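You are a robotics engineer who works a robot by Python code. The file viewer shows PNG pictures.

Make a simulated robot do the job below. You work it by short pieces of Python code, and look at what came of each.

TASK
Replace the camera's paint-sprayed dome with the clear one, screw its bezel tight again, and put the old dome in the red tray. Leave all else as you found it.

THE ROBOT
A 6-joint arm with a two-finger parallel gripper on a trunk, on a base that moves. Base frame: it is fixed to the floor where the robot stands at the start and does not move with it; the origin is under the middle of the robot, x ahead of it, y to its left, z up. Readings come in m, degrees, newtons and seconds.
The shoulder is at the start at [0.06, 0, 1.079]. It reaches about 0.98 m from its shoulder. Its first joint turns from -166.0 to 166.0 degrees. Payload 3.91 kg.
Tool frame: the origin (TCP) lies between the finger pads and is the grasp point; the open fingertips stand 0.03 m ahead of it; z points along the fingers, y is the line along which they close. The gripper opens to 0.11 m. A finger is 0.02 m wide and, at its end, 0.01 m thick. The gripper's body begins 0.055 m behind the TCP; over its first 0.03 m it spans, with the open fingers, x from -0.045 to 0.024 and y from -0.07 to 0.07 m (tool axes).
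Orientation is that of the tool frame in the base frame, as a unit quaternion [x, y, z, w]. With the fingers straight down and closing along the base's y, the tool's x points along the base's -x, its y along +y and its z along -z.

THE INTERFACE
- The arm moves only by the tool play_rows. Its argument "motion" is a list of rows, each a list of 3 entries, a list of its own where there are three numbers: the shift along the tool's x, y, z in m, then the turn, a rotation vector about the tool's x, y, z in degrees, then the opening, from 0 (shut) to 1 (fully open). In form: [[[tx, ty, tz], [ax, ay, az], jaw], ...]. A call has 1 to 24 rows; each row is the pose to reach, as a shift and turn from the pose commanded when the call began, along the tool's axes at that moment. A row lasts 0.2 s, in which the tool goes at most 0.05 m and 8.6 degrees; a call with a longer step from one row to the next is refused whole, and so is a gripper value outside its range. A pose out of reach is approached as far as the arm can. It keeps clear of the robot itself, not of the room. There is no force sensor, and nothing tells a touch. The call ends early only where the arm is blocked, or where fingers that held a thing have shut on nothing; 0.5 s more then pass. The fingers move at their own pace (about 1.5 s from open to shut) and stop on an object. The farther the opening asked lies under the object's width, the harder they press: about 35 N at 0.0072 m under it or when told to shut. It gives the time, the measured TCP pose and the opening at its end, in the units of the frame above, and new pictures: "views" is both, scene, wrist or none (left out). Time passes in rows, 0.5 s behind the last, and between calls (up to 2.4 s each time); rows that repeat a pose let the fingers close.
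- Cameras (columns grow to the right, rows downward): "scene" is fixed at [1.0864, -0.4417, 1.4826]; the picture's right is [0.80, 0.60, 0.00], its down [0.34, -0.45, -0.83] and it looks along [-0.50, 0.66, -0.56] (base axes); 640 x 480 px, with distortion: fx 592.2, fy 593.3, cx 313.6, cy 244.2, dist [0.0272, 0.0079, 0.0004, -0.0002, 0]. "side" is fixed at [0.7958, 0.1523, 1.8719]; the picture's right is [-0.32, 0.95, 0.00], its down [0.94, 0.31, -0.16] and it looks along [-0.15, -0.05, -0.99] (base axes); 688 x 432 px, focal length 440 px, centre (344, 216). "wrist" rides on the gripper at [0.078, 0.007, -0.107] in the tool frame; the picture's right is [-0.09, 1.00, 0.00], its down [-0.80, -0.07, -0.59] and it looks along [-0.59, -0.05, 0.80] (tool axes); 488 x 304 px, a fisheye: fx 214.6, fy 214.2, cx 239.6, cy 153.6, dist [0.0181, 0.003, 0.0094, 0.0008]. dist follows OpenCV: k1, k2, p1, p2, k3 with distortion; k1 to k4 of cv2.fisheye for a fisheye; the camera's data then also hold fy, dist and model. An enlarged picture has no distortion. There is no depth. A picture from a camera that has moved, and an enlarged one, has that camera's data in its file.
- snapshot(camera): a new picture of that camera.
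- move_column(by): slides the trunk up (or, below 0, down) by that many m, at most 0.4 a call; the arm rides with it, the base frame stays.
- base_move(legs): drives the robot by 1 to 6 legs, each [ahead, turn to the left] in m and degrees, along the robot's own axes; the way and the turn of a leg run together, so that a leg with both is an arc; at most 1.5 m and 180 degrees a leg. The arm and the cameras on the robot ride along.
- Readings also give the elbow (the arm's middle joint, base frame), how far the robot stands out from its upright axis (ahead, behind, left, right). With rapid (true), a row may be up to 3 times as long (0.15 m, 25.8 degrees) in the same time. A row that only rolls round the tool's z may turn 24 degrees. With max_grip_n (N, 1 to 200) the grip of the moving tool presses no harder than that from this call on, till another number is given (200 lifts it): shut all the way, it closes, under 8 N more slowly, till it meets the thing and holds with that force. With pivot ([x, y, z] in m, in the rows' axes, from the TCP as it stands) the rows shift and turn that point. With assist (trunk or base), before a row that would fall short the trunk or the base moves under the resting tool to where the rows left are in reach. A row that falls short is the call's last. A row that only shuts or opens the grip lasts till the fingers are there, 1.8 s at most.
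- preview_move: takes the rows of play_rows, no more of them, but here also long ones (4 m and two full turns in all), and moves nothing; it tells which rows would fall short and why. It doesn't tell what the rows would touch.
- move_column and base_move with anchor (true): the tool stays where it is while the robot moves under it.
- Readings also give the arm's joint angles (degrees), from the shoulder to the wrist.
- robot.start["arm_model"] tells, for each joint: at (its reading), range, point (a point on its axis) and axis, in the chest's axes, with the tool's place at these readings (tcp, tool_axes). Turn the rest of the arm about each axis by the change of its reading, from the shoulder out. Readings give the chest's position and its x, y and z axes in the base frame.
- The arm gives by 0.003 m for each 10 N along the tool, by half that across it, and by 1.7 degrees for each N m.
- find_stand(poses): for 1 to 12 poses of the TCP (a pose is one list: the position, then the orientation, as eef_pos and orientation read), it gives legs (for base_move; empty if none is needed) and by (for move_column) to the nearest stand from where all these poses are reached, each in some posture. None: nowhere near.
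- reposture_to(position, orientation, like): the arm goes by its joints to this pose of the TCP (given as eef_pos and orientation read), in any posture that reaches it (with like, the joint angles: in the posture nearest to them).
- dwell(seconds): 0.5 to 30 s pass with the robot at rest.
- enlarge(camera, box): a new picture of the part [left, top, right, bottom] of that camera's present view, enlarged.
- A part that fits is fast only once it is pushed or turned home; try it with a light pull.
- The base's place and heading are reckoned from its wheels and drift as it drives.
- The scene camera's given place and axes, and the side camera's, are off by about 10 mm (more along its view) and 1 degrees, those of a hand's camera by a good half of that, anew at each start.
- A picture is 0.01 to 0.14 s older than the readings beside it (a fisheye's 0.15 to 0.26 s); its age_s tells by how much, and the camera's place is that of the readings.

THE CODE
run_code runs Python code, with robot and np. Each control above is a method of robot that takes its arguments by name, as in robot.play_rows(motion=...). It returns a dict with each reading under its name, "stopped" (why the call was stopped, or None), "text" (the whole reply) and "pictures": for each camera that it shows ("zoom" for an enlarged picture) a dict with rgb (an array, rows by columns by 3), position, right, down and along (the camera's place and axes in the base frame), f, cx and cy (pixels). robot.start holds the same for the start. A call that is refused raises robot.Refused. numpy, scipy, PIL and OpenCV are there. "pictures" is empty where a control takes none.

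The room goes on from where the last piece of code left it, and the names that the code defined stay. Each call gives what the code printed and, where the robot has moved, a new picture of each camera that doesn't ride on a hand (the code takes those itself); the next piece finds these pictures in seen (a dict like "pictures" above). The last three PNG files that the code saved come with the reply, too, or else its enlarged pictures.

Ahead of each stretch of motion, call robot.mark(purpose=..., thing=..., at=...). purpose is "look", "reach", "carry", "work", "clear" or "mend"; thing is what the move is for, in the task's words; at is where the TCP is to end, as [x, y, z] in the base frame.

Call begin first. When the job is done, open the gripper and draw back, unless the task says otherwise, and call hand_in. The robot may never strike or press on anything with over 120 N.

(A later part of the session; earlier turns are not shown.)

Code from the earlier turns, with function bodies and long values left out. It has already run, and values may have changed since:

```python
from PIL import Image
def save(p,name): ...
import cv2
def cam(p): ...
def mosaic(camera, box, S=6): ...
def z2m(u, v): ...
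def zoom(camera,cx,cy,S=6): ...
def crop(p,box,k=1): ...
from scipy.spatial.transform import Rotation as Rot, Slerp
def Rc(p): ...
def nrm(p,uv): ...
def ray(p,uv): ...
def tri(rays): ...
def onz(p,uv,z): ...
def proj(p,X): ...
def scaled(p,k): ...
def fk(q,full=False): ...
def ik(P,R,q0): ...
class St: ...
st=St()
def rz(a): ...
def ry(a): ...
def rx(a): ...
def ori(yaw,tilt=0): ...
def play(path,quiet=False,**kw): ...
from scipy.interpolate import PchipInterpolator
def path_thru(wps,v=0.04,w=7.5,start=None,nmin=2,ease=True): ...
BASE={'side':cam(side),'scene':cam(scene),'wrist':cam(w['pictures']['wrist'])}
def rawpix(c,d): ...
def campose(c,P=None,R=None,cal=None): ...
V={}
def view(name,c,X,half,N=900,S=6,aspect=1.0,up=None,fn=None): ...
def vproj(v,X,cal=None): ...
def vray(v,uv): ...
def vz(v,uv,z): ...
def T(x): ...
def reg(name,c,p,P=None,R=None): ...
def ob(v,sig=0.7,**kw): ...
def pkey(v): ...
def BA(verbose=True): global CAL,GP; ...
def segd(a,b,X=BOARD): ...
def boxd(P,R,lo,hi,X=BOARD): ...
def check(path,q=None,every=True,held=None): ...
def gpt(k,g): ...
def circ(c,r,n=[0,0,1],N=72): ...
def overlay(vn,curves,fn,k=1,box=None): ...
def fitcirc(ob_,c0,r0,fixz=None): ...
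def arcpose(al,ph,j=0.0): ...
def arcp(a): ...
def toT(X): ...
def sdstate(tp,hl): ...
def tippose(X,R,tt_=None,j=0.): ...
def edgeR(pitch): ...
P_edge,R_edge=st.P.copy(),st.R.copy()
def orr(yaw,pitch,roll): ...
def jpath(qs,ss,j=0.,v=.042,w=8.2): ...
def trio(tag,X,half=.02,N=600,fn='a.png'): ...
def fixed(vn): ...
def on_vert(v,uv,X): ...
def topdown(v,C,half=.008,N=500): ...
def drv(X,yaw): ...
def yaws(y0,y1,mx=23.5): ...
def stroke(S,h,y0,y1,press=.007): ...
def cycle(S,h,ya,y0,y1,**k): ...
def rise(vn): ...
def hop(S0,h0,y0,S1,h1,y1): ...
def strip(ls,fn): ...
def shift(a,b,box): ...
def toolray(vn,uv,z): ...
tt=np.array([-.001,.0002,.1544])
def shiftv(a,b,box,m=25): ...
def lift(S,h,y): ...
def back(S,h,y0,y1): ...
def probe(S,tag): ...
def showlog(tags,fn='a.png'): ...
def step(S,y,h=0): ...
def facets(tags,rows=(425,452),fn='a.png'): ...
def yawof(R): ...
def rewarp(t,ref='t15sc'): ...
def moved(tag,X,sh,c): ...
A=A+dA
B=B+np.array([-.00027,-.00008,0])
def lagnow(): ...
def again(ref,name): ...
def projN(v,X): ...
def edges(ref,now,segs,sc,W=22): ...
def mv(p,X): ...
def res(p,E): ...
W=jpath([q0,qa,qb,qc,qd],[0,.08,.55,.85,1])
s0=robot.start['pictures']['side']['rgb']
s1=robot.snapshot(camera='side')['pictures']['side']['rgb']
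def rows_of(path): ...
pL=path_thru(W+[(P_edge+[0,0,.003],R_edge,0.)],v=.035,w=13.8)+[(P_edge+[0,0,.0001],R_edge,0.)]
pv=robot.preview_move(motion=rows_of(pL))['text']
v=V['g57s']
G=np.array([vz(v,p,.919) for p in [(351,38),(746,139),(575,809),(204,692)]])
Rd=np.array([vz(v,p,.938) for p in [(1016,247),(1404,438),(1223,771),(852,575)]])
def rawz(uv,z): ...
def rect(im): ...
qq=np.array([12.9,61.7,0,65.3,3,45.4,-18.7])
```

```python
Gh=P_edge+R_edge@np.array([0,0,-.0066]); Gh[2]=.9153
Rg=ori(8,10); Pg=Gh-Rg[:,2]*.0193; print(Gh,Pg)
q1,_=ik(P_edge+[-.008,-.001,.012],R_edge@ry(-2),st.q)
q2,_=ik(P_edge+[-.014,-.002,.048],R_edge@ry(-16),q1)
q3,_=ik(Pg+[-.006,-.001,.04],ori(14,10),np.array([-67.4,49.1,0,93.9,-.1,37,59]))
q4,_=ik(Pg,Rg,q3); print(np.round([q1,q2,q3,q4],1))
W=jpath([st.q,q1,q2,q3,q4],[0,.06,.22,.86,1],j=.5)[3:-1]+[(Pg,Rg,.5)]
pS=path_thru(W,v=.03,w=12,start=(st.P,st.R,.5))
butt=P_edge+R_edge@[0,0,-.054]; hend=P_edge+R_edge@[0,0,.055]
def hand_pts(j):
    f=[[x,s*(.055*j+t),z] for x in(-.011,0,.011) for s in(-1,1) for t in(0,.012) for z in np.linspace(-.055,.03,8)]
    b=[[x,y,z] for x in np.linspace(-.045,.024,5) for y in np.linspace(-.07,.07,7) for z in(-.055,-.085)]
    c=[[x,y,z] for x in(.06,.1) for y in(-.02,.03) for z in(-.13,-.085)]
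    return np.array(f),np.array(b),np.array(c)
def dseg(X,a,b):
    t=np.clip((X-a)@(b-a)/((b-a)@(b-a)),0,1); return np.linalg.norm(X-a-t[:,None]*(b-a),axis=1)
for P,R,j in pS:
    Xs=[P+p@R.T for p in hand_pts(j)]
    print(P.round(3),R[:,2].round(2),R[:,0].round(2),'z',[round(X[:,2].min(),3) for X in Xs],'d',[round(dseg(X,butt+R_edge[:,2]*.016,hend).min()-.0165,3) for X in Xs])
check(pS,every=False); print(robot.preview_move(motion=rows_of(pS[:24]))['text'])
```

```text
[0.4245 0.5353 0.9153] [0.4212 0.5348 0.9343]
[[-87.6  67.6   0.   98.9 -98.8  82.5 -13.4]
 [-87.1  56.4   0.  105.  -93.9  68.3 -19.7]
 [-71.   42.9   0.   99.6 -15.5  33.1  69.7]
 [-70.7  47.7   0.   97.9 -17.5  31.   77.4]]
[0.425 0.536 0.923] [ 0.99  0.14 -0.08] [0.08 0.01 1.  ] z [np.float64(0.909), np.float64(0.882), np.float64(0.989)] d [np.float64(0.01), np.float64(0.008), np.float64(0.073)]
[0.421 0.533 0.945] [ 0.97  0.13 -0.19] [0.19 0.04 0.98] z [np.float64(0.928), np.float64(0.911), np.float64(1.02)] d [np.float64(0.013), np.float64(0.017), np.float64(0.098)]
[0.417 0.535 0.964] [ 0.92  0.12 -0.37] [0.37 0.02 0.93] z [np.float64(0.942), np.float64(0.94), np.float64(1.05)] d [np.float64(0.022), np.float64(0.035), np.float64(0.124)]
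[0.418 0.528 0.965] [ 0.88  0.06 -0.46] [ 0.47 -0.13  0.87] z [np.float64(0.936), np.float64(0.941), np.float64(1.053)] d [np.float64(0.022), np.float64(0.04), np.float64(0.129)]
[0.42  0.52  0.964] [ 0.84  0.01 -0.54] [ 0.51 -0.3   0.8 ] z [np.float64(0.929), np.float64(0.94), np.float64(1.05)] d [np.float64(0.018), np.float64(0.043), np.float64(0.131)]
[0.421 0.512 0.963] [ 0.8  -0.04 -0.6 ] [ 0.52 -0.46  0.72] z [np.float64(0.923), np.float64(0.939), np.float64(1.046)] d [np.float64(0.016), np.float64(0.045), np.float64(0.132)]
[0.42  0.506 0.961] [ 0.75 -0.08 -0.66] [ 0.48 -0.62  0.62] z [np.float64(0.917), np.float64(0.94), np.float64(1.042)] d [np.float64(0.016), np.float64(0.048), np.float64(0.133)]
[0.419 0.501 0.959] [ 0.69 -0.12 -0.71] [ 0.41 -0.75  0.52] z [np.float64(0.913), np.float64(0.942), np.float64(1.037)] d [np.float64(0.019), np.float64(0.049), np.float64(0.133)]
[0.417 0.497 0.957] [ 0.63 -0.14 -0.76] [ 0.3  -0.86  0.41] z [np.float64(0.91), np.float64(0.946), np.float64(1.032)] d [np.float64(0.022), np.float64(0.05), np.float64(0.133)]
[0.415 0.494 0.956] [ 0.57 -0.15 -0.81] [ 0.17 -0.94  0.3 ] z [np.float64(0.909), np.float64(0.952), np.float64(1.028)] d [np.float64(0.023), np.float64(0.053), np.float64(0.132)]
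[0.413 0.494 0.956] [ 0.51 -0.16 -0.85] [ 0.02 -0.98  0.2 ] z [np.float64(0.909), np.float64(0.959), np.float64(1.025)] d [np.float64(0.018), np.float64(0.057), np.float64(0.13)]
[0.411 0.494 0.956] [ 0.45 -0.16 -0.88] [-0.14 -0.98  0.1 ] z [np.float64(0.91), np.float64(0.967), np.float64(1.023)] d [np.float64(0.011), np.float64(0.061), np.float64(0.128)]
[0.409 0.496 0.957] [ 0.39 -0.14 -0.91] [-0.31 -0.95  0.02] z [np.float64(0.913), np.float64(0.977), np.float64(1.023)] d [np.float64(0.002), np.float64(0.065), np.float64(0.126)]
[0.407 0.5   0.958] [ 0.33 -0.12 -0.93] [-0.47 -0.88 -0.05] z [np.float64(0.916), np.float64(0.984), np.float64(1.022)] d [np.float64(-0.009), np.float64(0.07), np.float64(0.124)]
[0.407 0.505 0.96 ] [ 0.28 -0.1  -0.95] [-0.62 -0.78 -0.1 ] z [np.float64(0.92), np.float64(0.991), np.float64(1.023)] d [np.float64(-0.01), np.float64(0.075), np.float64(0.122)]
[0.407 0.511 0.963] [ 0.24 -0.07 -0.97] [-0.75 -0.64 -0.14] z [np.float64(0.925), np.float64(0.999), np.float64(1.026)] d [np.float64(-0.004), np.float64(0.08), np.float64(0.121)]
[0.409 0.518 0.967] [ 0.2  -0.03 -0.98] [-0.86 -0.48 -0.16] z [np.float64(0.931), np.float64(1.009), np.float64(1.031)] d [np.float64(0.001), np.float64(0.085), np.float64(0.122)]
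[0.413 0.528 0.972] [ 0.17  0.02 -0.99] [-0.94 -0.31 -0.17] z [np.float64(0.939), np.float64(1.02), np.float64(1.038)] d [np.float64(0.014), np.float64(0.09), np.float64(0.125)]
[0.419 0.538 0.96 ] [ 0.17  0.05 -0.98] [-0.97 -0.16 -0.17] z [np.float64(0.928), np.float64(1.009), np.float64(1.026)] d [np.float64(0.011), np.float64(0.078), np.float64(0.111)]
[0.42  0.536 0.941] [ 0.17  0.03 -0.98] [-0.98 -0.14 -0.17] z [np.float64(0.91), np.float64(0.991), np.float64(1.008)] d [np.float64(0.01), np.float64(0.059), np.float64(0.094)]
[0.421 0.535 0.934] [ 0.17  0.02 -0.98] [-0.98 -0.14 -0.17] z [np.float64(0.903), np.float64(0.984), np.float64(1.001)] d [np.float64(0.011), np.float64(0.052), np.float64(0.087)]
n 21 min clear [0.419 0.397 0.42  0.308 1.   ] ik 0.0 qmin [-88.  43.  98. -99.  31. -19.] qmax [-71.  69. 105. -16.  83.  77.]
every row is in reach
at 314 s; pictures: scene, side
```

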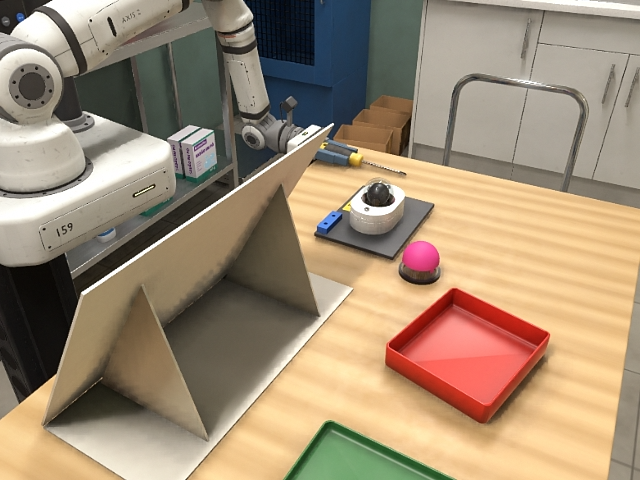

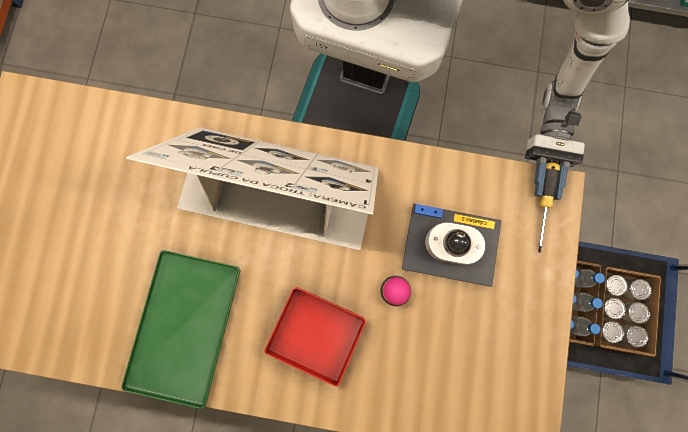

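```python
ss=np.linspace(0,1,120)[1:]
Wj=jpath([st.q,q1,q2,q3,q4],[0,.06,.22,.86,1],j=.5)
fP=PchipInterpolator([0,.06,.22,.42,.66,.86,1],np.array([P_edge,P_edge+[-.008,-.001,.012],P_edge+[-.014,-.002,.048],[.415,.534,.992],[.415,.534,.993],Pg+[-.006,-.001,.042],Pg]))
W=[(fP(s),w_[1],.5) for s,w_ in zip(ss,Wj)][3:-1]+[(Pg,Rg,.5)]
pS=path_thru(W,v=.024,w=12,start=(st.P,st.R,.5))
for P,R,j in pS:
    Xs=[P+p@R.T for p in hand_pts(j)]
    print(P.round(3),R[:,0].round(2),'z',np.round([X[:,2].min() for X in Xs],3),'d',np.round([dseg(X,butt+R_edge[:,2]*.016,hend).min()-.0165 for X in Xs],3))
pS=[(st.P.copy(),st.R.copy(),.5)]+pS
check(pS,every=False); print(robot.preview_move(motion=rows_of(pS[:24]))['text'])
```

```text
[0.426 0.536 0.921] [0.07 0.01 1.  ] z [0.908 0.88  0.987] d [0.011 0.007 0.071]
[0.42  0.535 0.939] [0.16 0.03 0.99] z [0.923 0.903 1.013] d [0.013 0.016 0.093]
[0.417 0.534 0.963] [0.33 0.04 0.94] z [0.942 0.939 1.048] d [0.023 0.032 0.121]
[0.416 0.534 0.978] [ 0.45 -0.1   0.89] z [0.95  0.954 1.066] d [0.03 0.05 0.14]
[0.415 0.534 0.987] [ 0.51 -0.27  0.82] z [0.953 0.962 1.073] d [0.031 0.06  0.148]
[0.415 0.534 0.991] [ 0.52 -0.44  0.73] z [0.952 0.967 1.075] d [0.03  0.069 0.151]
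[0.415 0.534 0.992] [ 0.49 -0.6   0.63] z [0.949 0.971 1.073] d [0.026 0.073 0.15 ]
[0.415 0.534 0.992] [ 0.41 -0.74  0.52] z [0.947 0.975 1.07 ] d [0.02  0.078 0.148]
[0.415 0.534 0.993] [ 0.31 -0.86  0.41] z [0.945 0.981 1.067] d [0.015 0.084 0.146]
[0.415 0.534 0.993] [ 0.17 -0.94  0.3 ] z [0.945 0.988 1.064] d [0.013 0.089 0.144]
[0.415 0.534 0.993] [ 0.02 -0.98  0.19] z [0.946 0.996 1.062] d [0.013 0.093 0.143]
[0.415 0.534 0.993] [-0.15 -0.98  0.1 ] z [0.947 1.005 1.06 ] d [0.015 0.097 0.141]
[0.415 0.534 0.993] [-0.32 -0.95  0.01] z [0.949 1.014 1.059] d [0.017 0.1   0.14 ]
[0.415 0.534 0.993] [-0.49 -0.87 -0.06] z [0.951 1.019 1.057] d [0.019 0.104 0.14 ]
[0.415 0.534 0.993] [-0.64 -0.76 -0.11] z [0.952 1.024 1.055] d [0.023 0.106 0.14 ]
[0.415 0.534 0.991] [-0.77 -0.62 -0.14] z [0.952 1.027 1.053] d [0.025 0.106 0.139]
[0.415 0.534 0.987] [-0.88 -0.45 -0.16] z [0.951 1.03  1.051] d [0.026 0.104 0.137]
[0.415 0.534 0.978] [-0.95 -0.26 -0.17] z [0.946 1.028 1.045] d [0.024 0.096 0.13 ]
[0.418 0.534 0.956] [-0.97 -0.16 -0.17] z [0.924 1.004 1.022] d [0.012 0.073 0.108]
[0.42  0.535 0.94 ] [-0.98 -0.14 -0.17] z [0.908 0.99  1.007] d [0.011 0.057 0.093]
[0.421 0.535 0.934] [-0.98 -0.14 -0.17] z [0.903 0.984 1.001] d [0.011 0.052 0.087]
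n 22 min clear [0.419 0.403 0.419 0.312 1.   ] ik 0.0 qmin [ -88.   43.   94. -100.   31.  -20.] qmax [-71.  70. 105. -15.  84.  77.]
every row is in reach
at 314 s; pictures: scene, side
```

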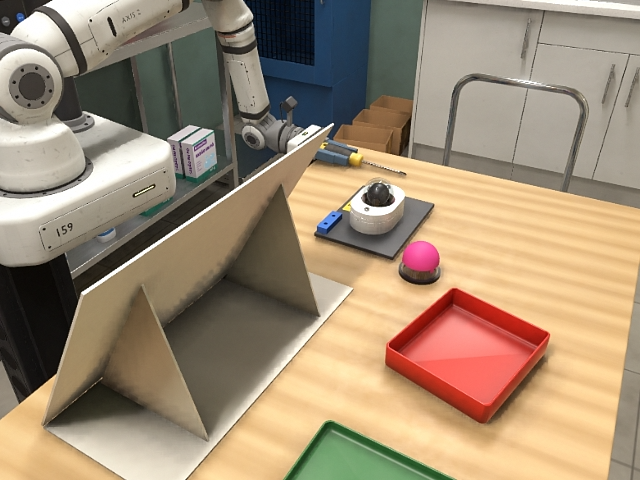

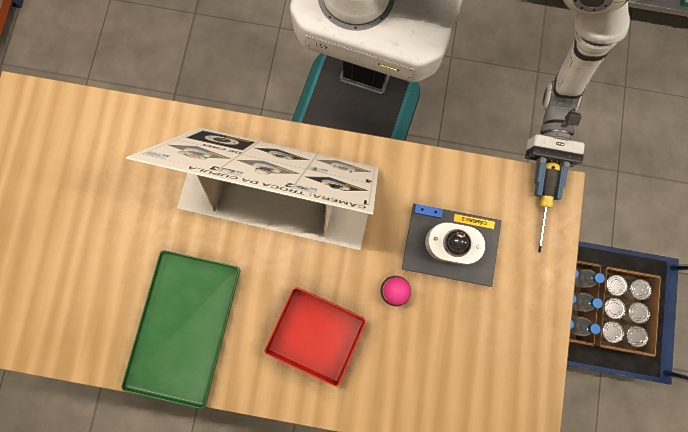

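```python
robot.mark(purpose='reach',thing='screwdriver',at=list(Pg))
play(pS,rapid=True)
a=view('g58c','scene',Gh+[.03,0,0.01],.09,N=700,up=[0,0,1])['rgb']; b=view('g58s','side',Gh+[.05,0,0],.13,N=700)['rgb']; c=view('w58','wrist',Gh,.06,N=700,S=3)['rgb']
Image.fromarray(np.hstack([a,b,c])).save('a.png')
```

```text
t 318.8 cmd [0.4212 0.5348 0.9343] err mm [ 3.2  1.8 -0.2] deg [ 0.23 -0.1  -0.04] w 0.055 q [-70.7, 47.7, 0.0, 97.9, -17.6, 30.7, 77.6] trunk 0.006
at 319 s; pictures: scene, side
```

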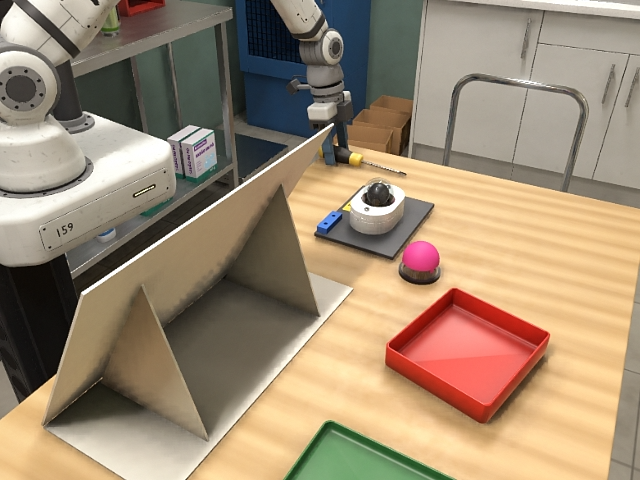

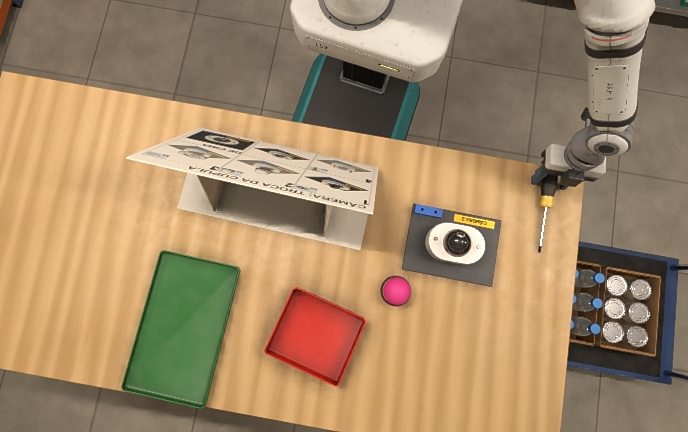

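```python
Image.fromarray(np.hstack([a,b,c])).save('d58.png')
tipH=Rg.T@(P_edge+R_edge@tt-Pg); buttH=Rg.T@(butt-Pg); print(tipH,buttH)
Rt=ori(4,10); Gt=np.array([.9305,-.1497,.9153+.0045]); Pt=Gt-Rt[:,2]*.0193; print(Pt,Pt+Rt@tipH,Pt+Rt@buttH)
pT=path_thru([(Pg+[.004,0,.05],Rg,0),([.52,.525,1.035],Rg,0),([.70,.43,1.06],ori(7,10),0),([.84,.25,1.065],ori(6,10),0),([.905,.04,1.05],ori(5,10),0),([.925,-.11,1.005],Rt,0),(Pt+[0,0,.022],Rt,0),(Pt+[0,0,.002],Rt,0)],v=.047,start=(Pg,Rg,0))
check(pT,held=(buttH,tipH))
print(robot.preview_move(motion=rows_of(pT[::2]+pT[-1:]))['text'])
```

```text
[-0.1563 -0.0003  0.0579] [0.0462 0.     0.009 ]
[ 0.9272 -0.1499  0.9388] [ 1.0908 -0.1388  0.9089] [ 0.8833 -0.153   0.9219]
[0.422 0.535 0.951] [-71.  46.  98. -17.  32.  76.] fore,wrist,upper,hand,held,ik [0.422 0.405 0.42  0.314 0.388 0.   ]
[0.426 0.535 0.988] [-70.  42.  98. -15.  36.  74.] fore,wrist,upper,hand,held,ik [0.428 0.41  0.42  0.316 0.388 0.   ]
[0.462 0.532 1.016] [-67.  41.  95. -13.  40.  69.] fore,wrist,upper,hand,held,ik [0.412 0.398 0.42  0.306 0.381 0.   ]
[0.505 0.527 1.031] [-63.  41.  92. -12.  42.  63.] fore,wrist,upper,hand,held,ik [0.388 0.381 0.42  0.293 0.37  0.   ]
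[0.549 0.518 1.041] [-59.  42.  88. -11.  44.  58.] fore,wrist,upper,hand,held,ik [0.363 0.361 0.41  0.278 0.356 0.   ]
[0.591 0.501 1.048] [-54.  42.  86. -10.  45.  54.] fore,wrist,upper,hand,held,ik [0.336 0.336 0.397 0.255 0.334 0.   ]
[0.631 0.479 1.054] [-50.  43.  84.  -9.  46.  49.] fore,wrist,upper,hand,held,ik [0.307 0.309 0.384 0.228 0.309 0.   ]
[0.669 0.454 1.058] [-46.  43.  82.  -9.  47.  44.] fore,wrist,upper,hand,held,ik [0.279 0.28  0.371 0.199 0.284 0.   ]
[0.705 0.426 1.06 ] [-42.  44.  81.  -8.  48.  40.] fore,wrist,upper,hand,held,ik [0.252 0.253 0.358 0.169 0.261 0.   ]
[0.739 0.395 1.062] [-38.  45.  79.  -7.  48.  35.] fore,wrist,upper,hand,held,ik [0.227 0.227 0.345 0.143 0.239 0.   ]
[0.769 0.36  1.063] [-34.  45.  78.  -6.  48.  31.] fore,wrist,upper,hand,held,ik [0.204 0.205 0.334 0.123 0.219 0.   ]
[0.797 0.324 1.064] [-30.  46.  76.  -5.  49.  26.] fore,wrist,upper,hand,held,ik [0.185 0.188 0.324 0.115 0.204 0.   ]
[0.822 0.285 1.065] [-26.  46.  75.  -4.  49.  22.] fore,wrist,upper,hand,held,ik [0.172 0.176 0.316 0.09  0.194 0.   ]
[0.843 0.244 1.065] [-22.  47.  74.  -4.  49.  18.] fore,wrist,upper,hand,held,ik [0.166 0.173 0.31  0.072 0.19  0.   ]
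[0.86  0.202 1.064] [-18.  47.  74.  -3.  49.  13.] fore,wrist,upper,hand,held,ik [0.168 0.177 0.304 0.077 0.183 0.   ]
[0.875 0.159 1.061] [-14.  48.  73.  -2.  49.   9.] fore,wrist,upper,hand,held,ik [0.17  0.187 0.298 0.087 0.174 0.   ]
[0.888 0.115 1.058] [-10.  48.  72.  -1.  49.   5.] fore,wrist,upper,hand,held,ik [0.171 0.194 0.291 0.096 0.174 0.   ]
[0.899 0.07  1.053] [-6. 49. 71. -0. 50.  1.] fore,wrist,upper,hand,held,ik [0.17  0.2   0.284 0.102 0.184 0.   ]
[0.908 0.025 1.048] [-2. 51. 69.  1. 50. -3.] fore,wrist,upper,hand,held,ik [0.166 0.203 0.276 0.106 0.202 0.   ]
[ 0.915 -0.019  1.039] [ 2. 52. 68.  1. 50. -7.] fore,wrist,upper,hand,held,ik [0.16  0.204 0.266 0.11  0.215 0.   ]
[ 0.92  -0.063  1.026] [  5.  55.  65.   2.  50. -11.] fore,wrist,upper,hand,held,ik [0.15  0.203 0.252 0.114 0.193 0.   ]
[ 0.925 -0.105  1.008] [  9.  58.  62.   3.  50. -15.] fore,wrist,upper,hand,held,ik [0.135 0.2   0.234 0.12  0.176 0.   ]
[ 0.927 -0.141  0.981] [ 12.  61.  60.   4.  50. -18.] fore,wrist,upper,hand,held,ik [0.114 0.194 0.213 0.121 0.165 0.   ]
[ 0.927 -0.15   0.952] [ 12.  64.  59.   4.  48. -19.] fore,wrist,upper,hand,held,ik [0.095 0.194 0.195 0.113 0.158 0.   ]
[ 0.927 -0.15   0.941] [ 12.  65.  58.   4.  47. -19.] fore,wrist,upper,hand,held,ik [0.088 0.195 0.189 0.11  0.157 0.   ]
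n 25 min clear [0.088 0.173 0.189 0.072 0.157] ik 0.0 qmin [-71.  41.  58. -17.  32. -19.] qmax [12. 65. 98.  4. 50. 76.]
every row is in reach
at 319 s; pictures: scene, side
```

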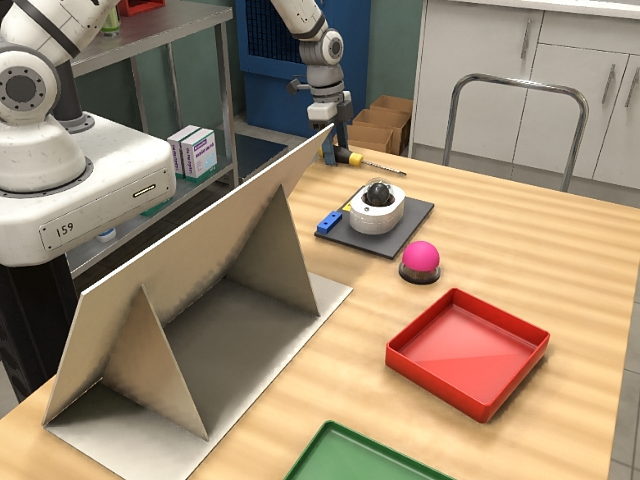

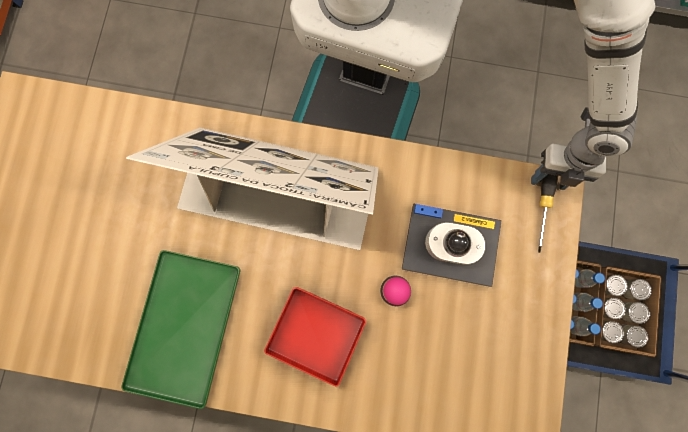

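```python
import os
print(os.getcwd(),os.path.exists('d58.png'),os.path.getsize('d58.png'))
Image.fromarray(np.hstack([a,b,c])).resize((1650,550)).save('a.png')
```

```text
/workdir/runs/start0 True 1317030
at 319 s; pictures: a.png
```

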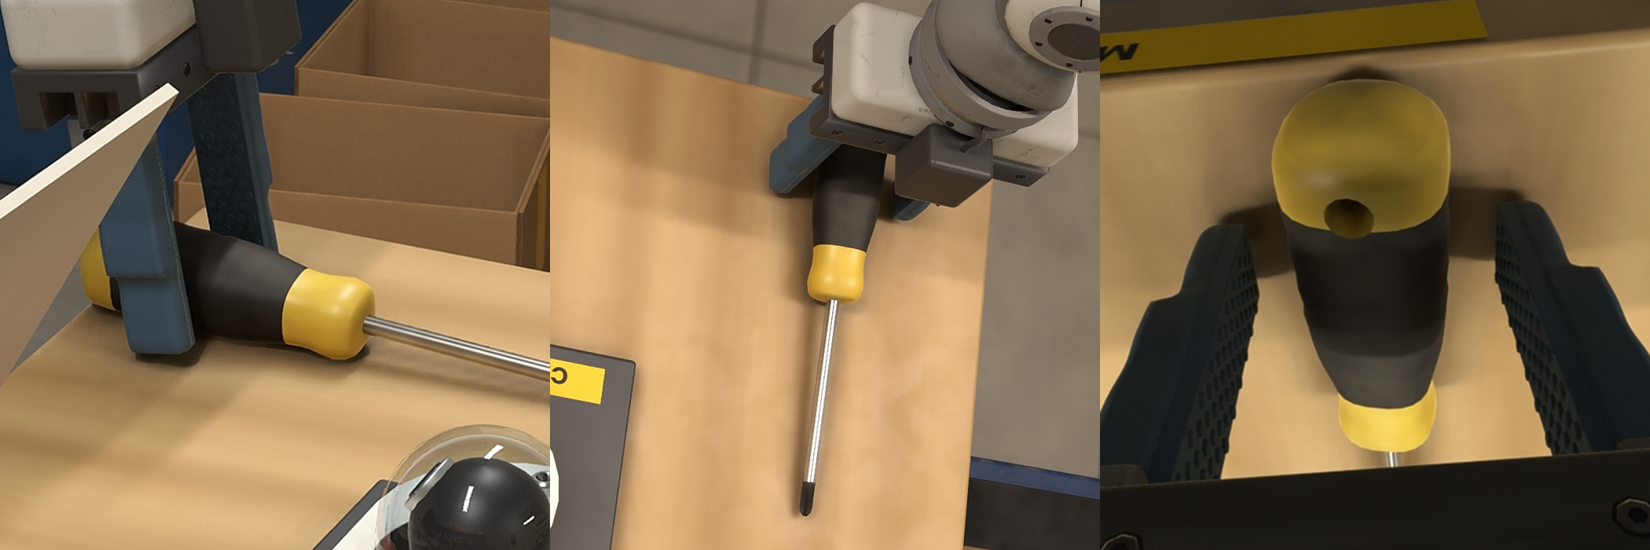

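```python
r=play([(Pg,Rg,0.)],max_grip_n=26)
assert .030<r['width']<.036
view('w59','wrist',T([0,0,.02]),.06,N=550,S=3)
pT=path_thru([(Pg+[.004,0,.05],Rg,0),([.52,.525,1.035],Rg,0),([.70,.43,1.06],ori(7,10),0),([.84,.25,1.065],ori(6,10),0),([.905,.04,1.05],ori(5,10),0),([.925,-.11,1.005],Rt,0),(Pt+[0,0,.022],Rt,0),(Pt+[0,0,.0005],Rt,0)],v=.049)
robot.mark(purpose='carry',thing='screwdriver',at=list(Pt))
print(len(pT)); play(pT)
a=view('g60s','side',Gt+[.05,0,0],.16,N=550,S=3)['rgb']; c=view('w60','wrist',T([0,0,.02]),.06,N=550,S=3)['rgb']
Image.fromarray(np.hstack([a,V['w59']['rgb'],c])).save('a.png')
```

```text
t 320.2 cmd [0.4212 0.5348 0.9343] err mm [ 3.5  1.4 -0.4] deg [-0.02  0.22 -0.06] w 0.033 q [-70.6, 47.8, 0.0, 97.6, -17.0, 31.2, 76.9] trunk 0.006
24
t 325.5 cmd [ 0.9272 -0.1499  0.9393] err mm [ 0.7 -0.9 -0.2] deg [-0.15  0.24  0.24] w 0.033 q [12.4, 65.3, 0.0, 57.9, 3.8, 47.4, -19.0] trunk 0.006
at 326 s; pictures: scene, side, a.png
```

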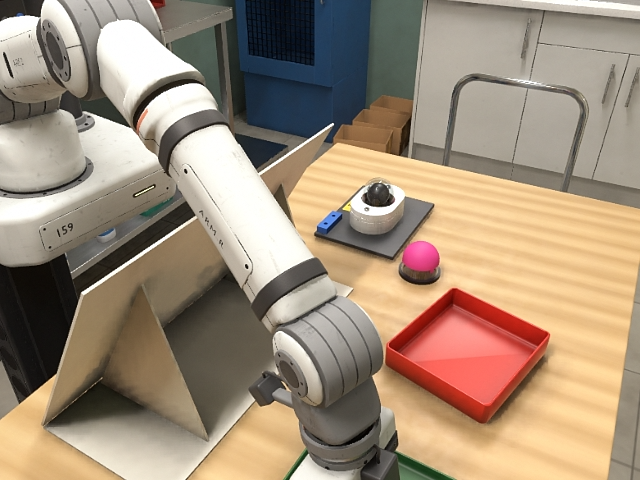

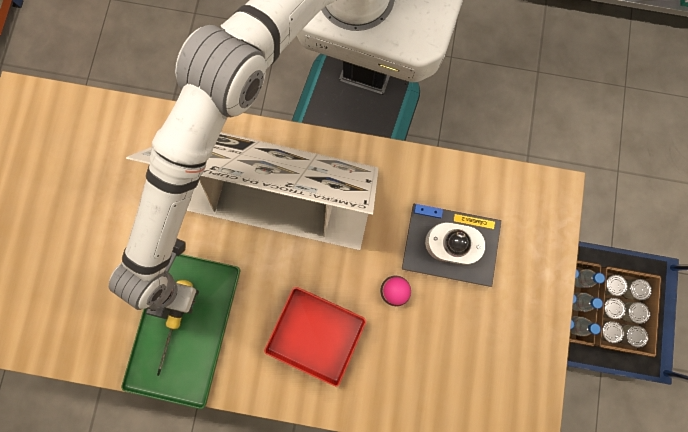

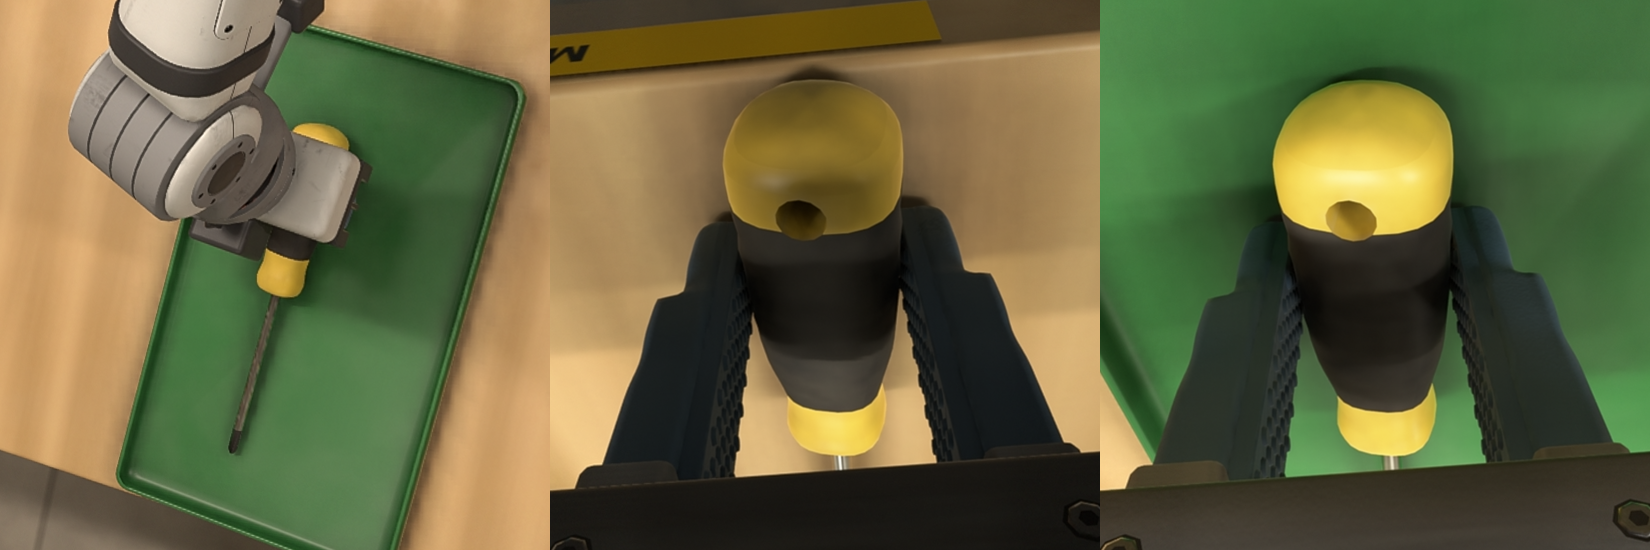

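```python
D0=np.array([.766,.283,.925])
a=view('g61s','side',D0,.08,N=700)['rgb']; b=view('g61c','scene',D0,.08,N=700,up=[0,0,1])['rgb']
Image.fromarray(np.hstack([a,b])).save('a.png')
for P,R,r in st.log:
    if 158<r['t']<204: print(r['t'],np.round(P,4),round(yawof(R),1),R[:,2].round(2),r['width'])
```

```text
158.5 [0.431  0.5362 0.9146] -171.5 [ 0.99  0.14 -0.06] 0.0548
162.9 [0.6314 0.3691 0.9735] 98.8 [ 0. -0. -1.] 0.0969
165.1 [0.6314 0.3691 0.9728] 98.8 [ 0.  0. -1.] 0.0791
166.2 [0.6314 0.3691 0.9848] 98.8 [ 0.  0. -1.] 0.0791
169.6 [0.782  0.405  0.9317] 98.8 [ 0.  0. -1.] 0.0791
170.2 [0.782  0.405  0.9317] 98.8 [ 0.  0. -1.] 0.0935
174.2 [0.6314 0.3691 0.975 ] 98.8 [ 0.  0. -1.] 0.0576
177.3 [0.765 0.283 0.941] 98.8 [ 0.  0. -1.] 0.0576
178.1 [0.765 0.283 0.941] 98.8 [ 0.  0. -1.] 0.0782
181.8 [ 0.8819 -0.0962  0.9452] 52.0 [ 0.  0. -1.] 0.0737
183.6 [ 0.8819 -0.0962  0.9452] 52.0 [ 0.  0. -1.] 0.0569
188.8 [0.6302 0.3689 0.9845] 97.9 [ 0.  0. -1.] 0.0569
190.0 [0.6297 0.37   0.9753] 97.9 [ 0.  0. -1.] 0.0569
190.8 [0.6297 0.37   0.9753] 97.9 [ 0.  0. -1.] 0.0766
194.2 [0.782  0.405  0.9322] 98.8 [ 0.  0. -1.] 0.0793
197.9 [0.6312 0.3679 0.9808] 97.9 [ 0.  0. -1.] 0.0792
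199.1 [0.6309 0.3679 0.9724] 97.9 [ 0.  0. -1.] 0.0792
199.4 [0.6314 0.3687 0.9727] 97.9 [ 0.  0. -1.] 0.0792
200.2 [0.6314 0.3687 0.9727] 97.9 [ 0.  0. -1.] 0.0973
at 326 s; pictures: a.png
```

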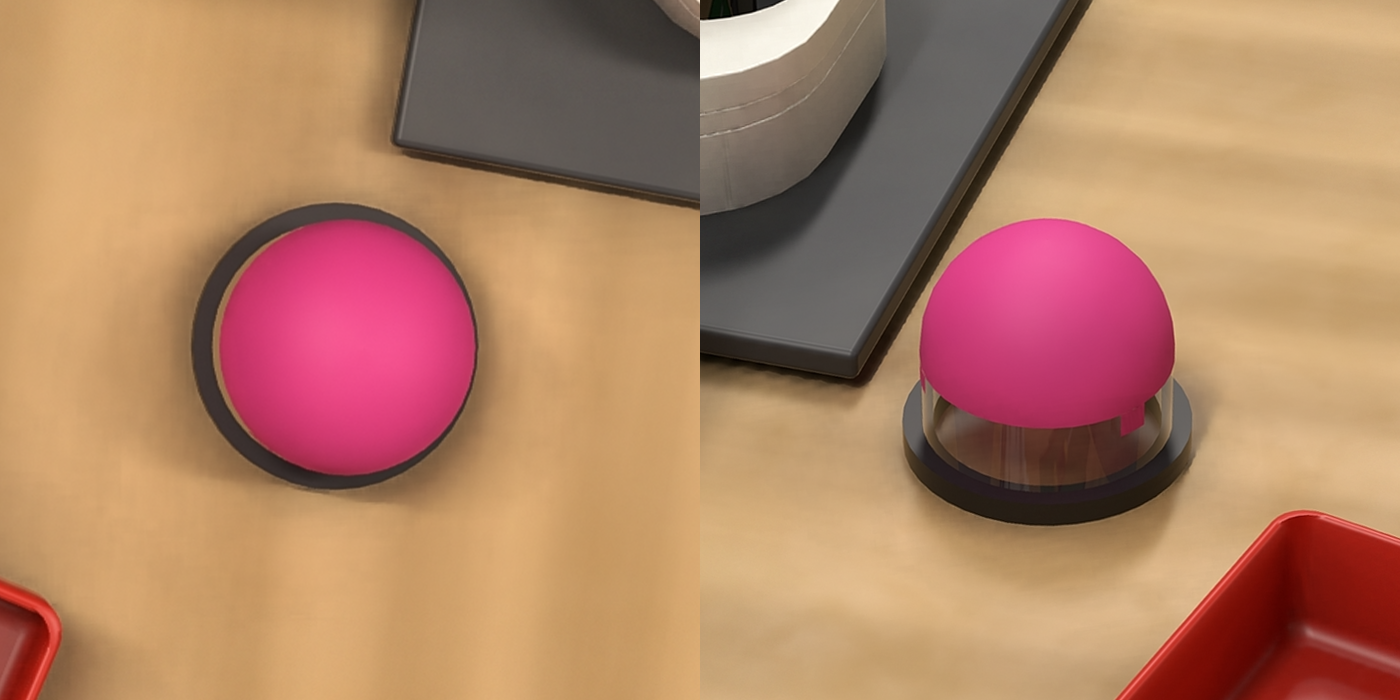

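```python
D,e=tri([vray(V['g61s'],(348,347)),vray(V['g61c'],(347.5,346))]); print(D,e)
Pd=np.array([D[0],D[1],.9405]); Ro=ori(-8)
pD=[(st.P.copy(),st.R.copy(),.46)]+path_thru([(Pt+[0,0,.04],Rt,.46),([.918,-.085,1.012],ori(3,9),.56),([.885,.08,1.025],ori(-1,6),.7),([.815,.23,1.02],ori(-6,2),.7),(Pd+[.004,-.004,.058],Ro,.7),(Pd+[0,0,.03],Ro,.7),(Pd,Ro,.7)],v=.045,start=(st.P,st.R,.46))
check(pD)
print([round(np.linalg.norm(P+hand_pts(j)[0]@R.T-D,axis=1).min()-.029,3) for P,R,j in pD[-8:]])
```

```text
[0.7656 0.2822 0.9265] [0.0001, 0.0001]
[ 0.927 -0.15   0.939] [ 12.  65.  58.   4.  47. -19.] fore,wrist,upper,hand,held,ik [0.088 0.195 0.188 0.11  1.    0.   ]
[ 0.927 -0.15   0.955] [ 12.  64.  59.   4.  48. -19.] fore,wrist,upper,hand,held,ik [0.097 0.194 0.197 0.114 1.    0.   ]
[ 0.926 -0.144  0.99 ] [ 12.  61.  59.   3.  51. -18.] fore,wrist,upper,hand,held,ik [0.119 0.195 0.217 0.124 1.    0.   ]
[ 0.921 -0.104  1.008] [  9.  57.  63.   2.  51. -13.] fore,wrist,upper,hand,held,ik [0.135 0.199 0.236 0.118 1.    0.   ]
[ 0.914 -0.061  1.016] [ 5. 55. 66.  1. 51. -8.] fore,wrist,upper,hand,held,ik [0.144 0.2   0.248 0.113 1.    0.   ]
[ 0.907 -0.017  1.02 ] [ 1. 54. 68.  1. 51. -3.] fore,wrist,upper,hand,held,ik [0.149 0.2   0.257 0.109 1.    0.   ]
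[0.898 0.026 1.024] [-2. 53. 70. -0. 51.  2.] fore,wrist,upper,hand,held,ik [0.152 0.199 0.263 0.105 1.    0.   ]
[0.888 0.07  1.025] [-6. 52. 71. -1. 51.  7.] fore,wrist,upper,hand,held,ik [0.153 0.195 0.268 0.1   1.    0.   ]
[0.875 0.112 1.025] [-10.  51.  72.  -1.  52.  13.] fore,wrist,upper,hand,held,ik [0.152 0.189 0.273 0.093 1.    0.   ]
[0.858 0.153 1.024] [-13.  51.  73.  -1.  52.  18.] fore,wrist,upper,hand,held,ik [0.148 0.18  0.278 0.083 1.    0.   ]
[0.838 0.193 1.022] [-17.  50.  75.  -1.  52.  23.] fore,wrist,upper,hand,held,ik [0.143 0.167 0.284 0.07  1.    0.   ]
[0.815 0.23  1.02 ] [-21.  49.  76.  -1.  52.  28.] fore,wrist,upper,hand,held,ik [0.137 0.157 0.291 0.07  1.    0.   ]
[0.786 0.263 1.011] [-24.  49.  80.  -1.  51.  32.] fore,wrist,upper,hand,held,ik [0.132 0.15  0.3   0.09  1.    0.   ]
[0.766 0.282 0.981] [-26.  50.  82.  -0.  48.  34.] fore,wrist,upper,hand,held,ik [0.119 0.15  0.291 0.099 1.    0.   ]
[0.766 0.282 0.952] [-27.  53.  82.  -0.  45.  35.] fore,wrist,upper,hand,held,ik [0.105 0.15  0.273 0.112 1.    0.   ]
[0.766 0.282 0.94 ] [-27.  54.  81.   0.  44.  35.] fore,wrist,upper,hand,held,ik [0.1   0.152 0.265 0.118 1.    0.   ]
n 16 min clear [0.088 0.15  0.188 0.07  1.   ] ik 0.0 qmin [-27.  49.  58.  -1.  44. -19.] qmax [12. 65. 82.  4. 52. 35.]
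[np.float64(0.142), np.float64(0.105), np.float64(0.072), np.float64(0.048), np.float64(0.031), np.float64(0.016), np.float64(0.01), np.float64(0.01)]
at 326 s; pictures: none, as the robot has not moved
```

```python
robot.mark(purpose='reach',thing='old dome',at=list(Pd))
play(pD)
a=view('g62s','side',Gt+[.05,0,0],.18,N=550,S=3)['rgb']; b=view('g62c','scene',D,.08,N=550,up=[0,0,1])['rgb']; c=view('w62','wrist',D,.07,N=550,S=3)['rgb']
Image.fromarray(np.hstack([a,b,c])).save('a.png')
```

```text
t 329.7 cmd [0.7656 0.2822 0.9405] err mm [3.2 0.3 1. ] deg [ 0.    0.   -0.15] w 0.0764 q [-26.6, 54.0, 0.0, 81.2, -0.1, 44.8, 34.6] trunk 0.006
at 330 s; pictures: scene, side, a.png
```

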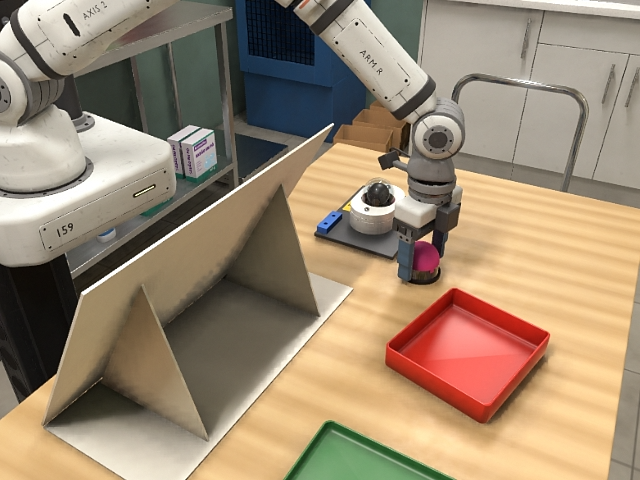

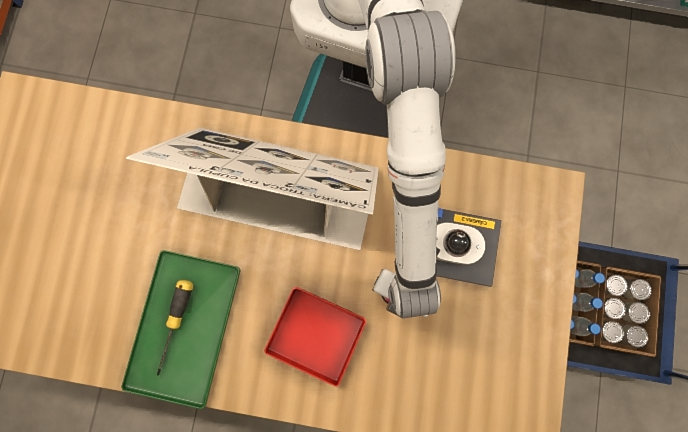

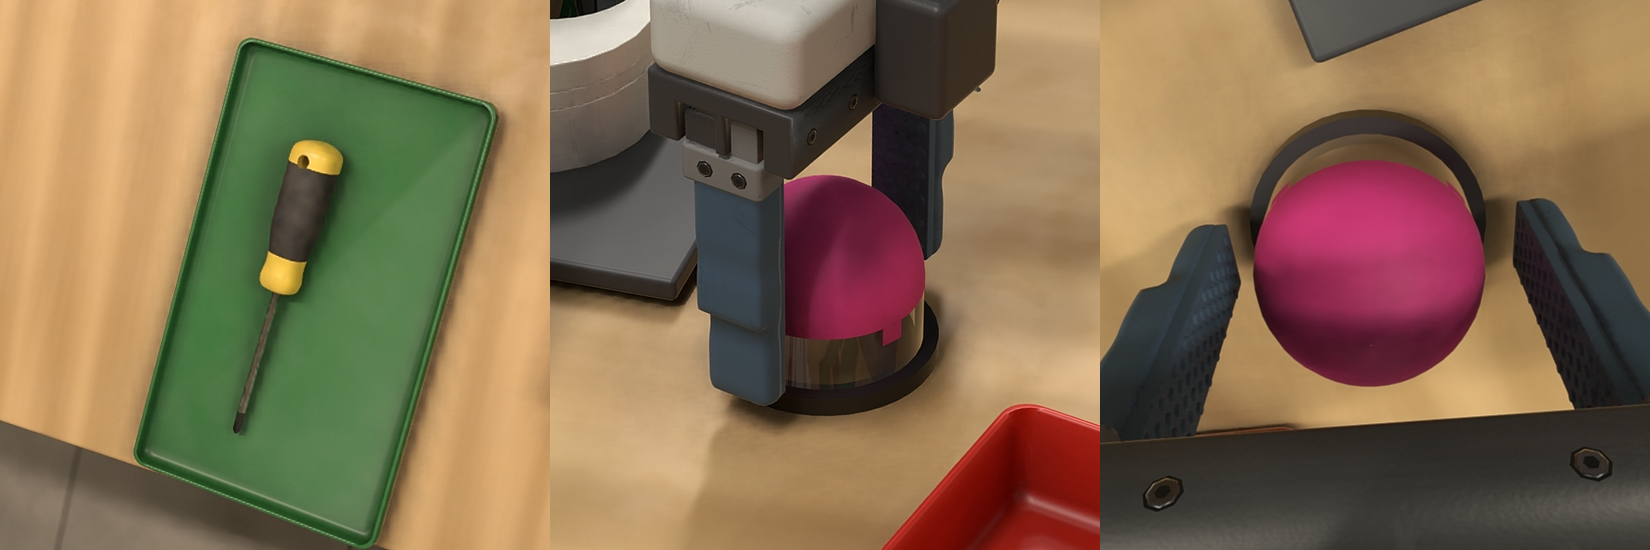

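```python
r=play([(Pd,Ro,0.)],max_grip_n=9)
assert .054<r['width']<.061
Pr=np.array([.905,.1485,.945]); Rr=ori(-6)
pR=path_thru([(Pd+[.003,-.002,.035],Ro,0),([.80,.25,1.003],Ro,0),([.86,.19,1.004],ori(-7),0),(Pr+[-.003,.003,.03],Rr,0),(Pr+[0,0,.003],Rr,0)],v=.035)+[(Pr,Rr,0.)]
check(pR)
robot.mark(purpose='carry',thing='old dome',at=list(Pr))
play(pR)
b=view('g63c','scene',Pr-[0,0,.02],.12,N=700,up=[0,0,1],S=3)['rgb']; c=view('w63','wrist',Pr-[0,0,.015],.09,N=700,S=3)['rgb']
Image.fromarray(np.hstack([b,c])).save('a.png')
```

```text
t 331.6 cmd [0.7656 0.2822 0.9405] err mm [ 2.  -0.8  0.4] deg [ 0.01  0.11 -0.15] w 0.0567 q [-26.6, 54.2, 0.0, 81.0, -0.1, 44.9, 34.6] trunk 0.006
[0.766 0.282 0.953] [-26.  53.  82.  -0.  46.  34.] fore,wrist,upper,hand,held,ik [0.105 0.15  0.273 0.112 1.    0.   ]
[0.77  0.279 0.979] [-26.  51.  81.  -0.  48.  34.] fore,wrist,upper,hand,held,ik [0.118 0.151 0.287 0.102 1.    0.   ]
[0.788 0.261 0.999] [-24.  50.  79.   0.  51.  32.] fore,wrist,upper,hand,held,ik [0.125 0.153 0.289 0.094 1.    0.   ]
[0.811 0.239 1.003] [-21.  52.  75.  -0.  53.  29.] fore,wrist,upper,hand,held,ik [0.128 0.162 0.277 0.084 1.    0.   ]
[0.835 0.215 1.004] [-19.  53.  71.  -0.  56.  26.] fore,wrist,upper,hand,held,ik [0.133 0.176 0.262 0.085 1.    0.   ]
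[0.858 0.192 1.004] [-16.  56.  66.   0.  58.  23.] fore,wrist,upper,hand,held,ik [0.139 0.195 0.244 0.099 1.    0.   ]
[0.882 0.17  0.997] [-14.  59.  61.   0.  60.  21.] fore,wrist,upper,hand,held,ik [0.137 0.216 0.22  0.121 1.    0.   ]
[0.901 0.152 0.978] [-12.  63.  55.   0.  62.  18.] fore,wrist,upper,hand,held,ik [0.124 0.233 0.19  0.145 1.    0.   ]
[0.905 0.149 0.956] [-12.  65.  54.  -0.  61.  18.] fore,wrist,upper,hand,held,ik [0.111 0.237 0.175 0.142 1.    0.   ]
[0.905 0.149 0.948] [-12.  66.  54.   0.  60.  18.] fore,wrist,upper,hand,held,ik [0.106 0.237 0.17  0.14  1.    0.   ]
[0.905 0.148 0.945] [-12.  67.  54.  -0.  60.  18.] fore,wrist,upper,hand,held,ik [0.104 0.237 0.168 0.139 1.    0.   ]
n 11 min clear [0.104 0.15  0.168 0.084 1.   ] ik 0.0 qmin [-26.  50.  54.  -0.  46.  18.] qmax [-12.  67.  82.   0.  62.  34.]
t 334.1 cmd [0.905  0.1485 0.945 ] err mm [ 2.6 -0.5 -0.4] deg [ 0.11 -0.12 -0.19] w 0.0567 q [-11.9, 66.5, 0.0, 53.6, 0.1, 59.8, 18.0] trunk 0.006
at 334 s; pictures: scene, side, a.png
```

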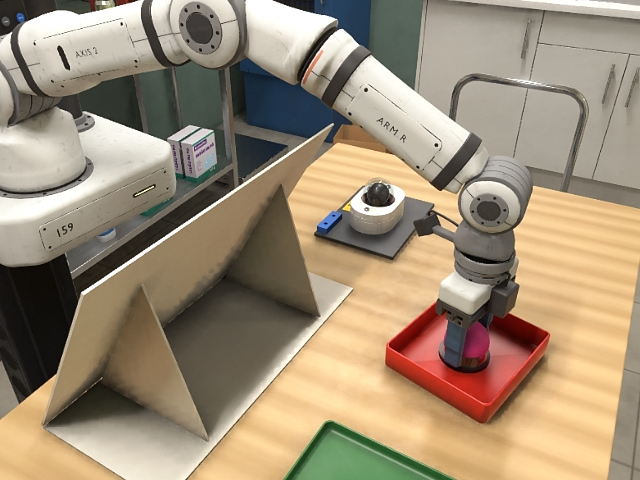

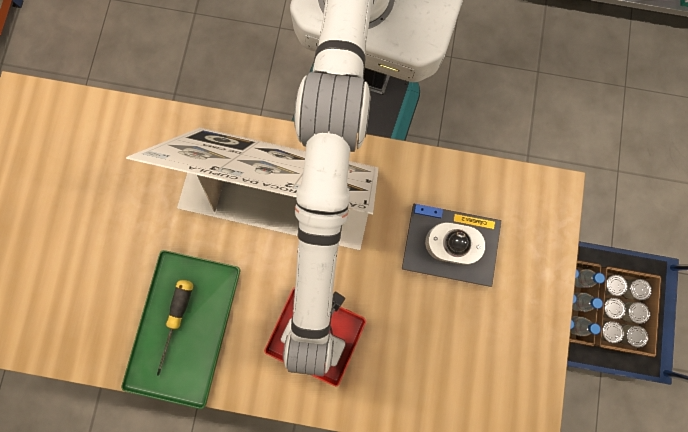

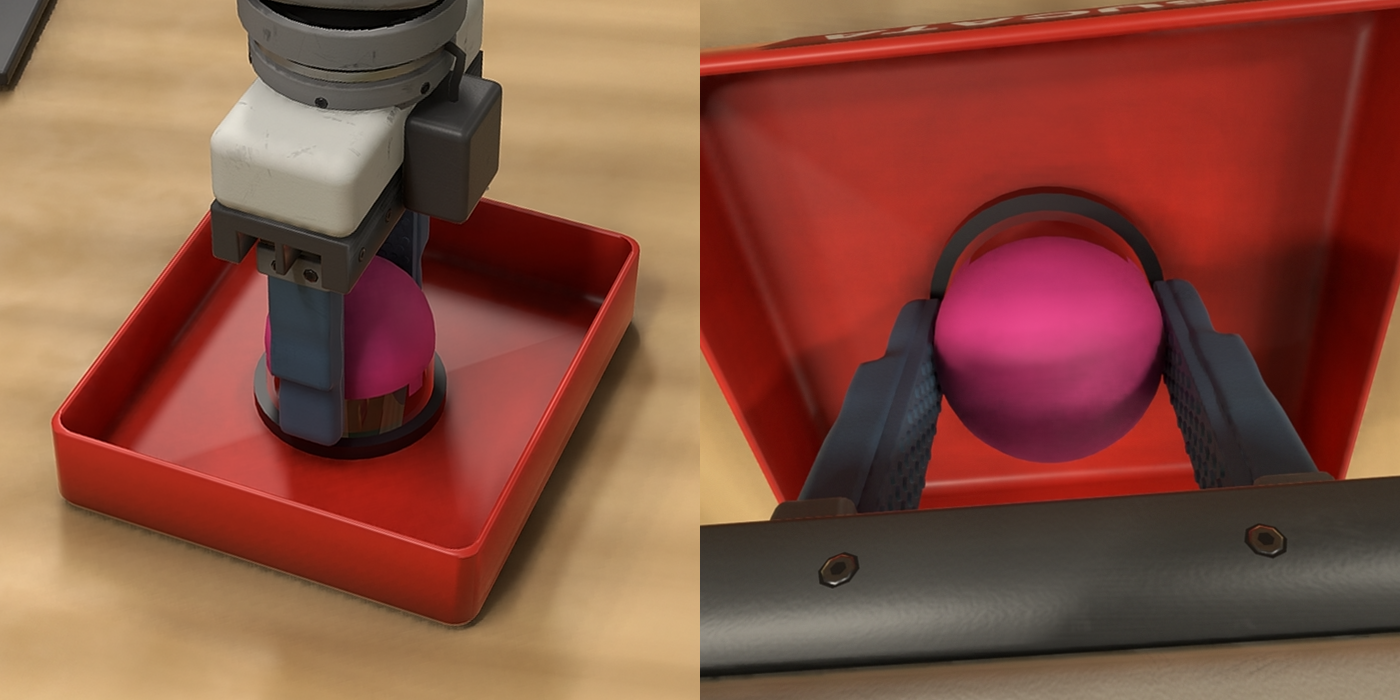

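```python
Pe=np.array([.88,.165,1.115])
pZ=[(Pr,Rr,.68)]+path_thru([(Pr+[0,0,.06],Rr,.72),(Pe,Rr,1.)],v=.045,start=(Pr,Rr,.68))
check(pZ,every=False)
robot.mark(purpose='clear',thing='old dome',at=list(Pe))
play(pZ)
Cn=(A+B)/2
a=view('g64c','scene',Cn,.075,N=800,up=[0,0,1])['rgb']; b=view('g64s','side',Cn,.075,N=800)['rgb']
Image.fromarray(np.hstack([a,b])).save('a.png')
s1=robot.snapshot(camera='side')['pictures']['side']['rgb']; c1=robot.snapshot(camera='scene')['pictures']['scene']['rgb']
Image.fromarray(np.hstack([s0,s1])).save('b.png'); Image.fromarray(np.hstack([robot.start['pictures']['scene']['rgb'],c1])).save('c.png')
```

```text
n 7 min clear [0.104 0.217 0.168 0.116 1.   ] ik 0.0 qmin [-14.  51.  54.  -0.  60.  18.] qmax [-12.  67.  57.   0.  72.  20.]
t 336.4 cmd [0.88  0.165 1.115] err mm [3. 0. 0.] deg [-0.23 -0.1  -0.3 ] w 0.11 q [-13.7, 51.8, 0.0, 55.9, -0.2, 72.4, 19.9] trunk 0.006
at 336 s; pictures: scene, side, a.png, b.png, c.png
```

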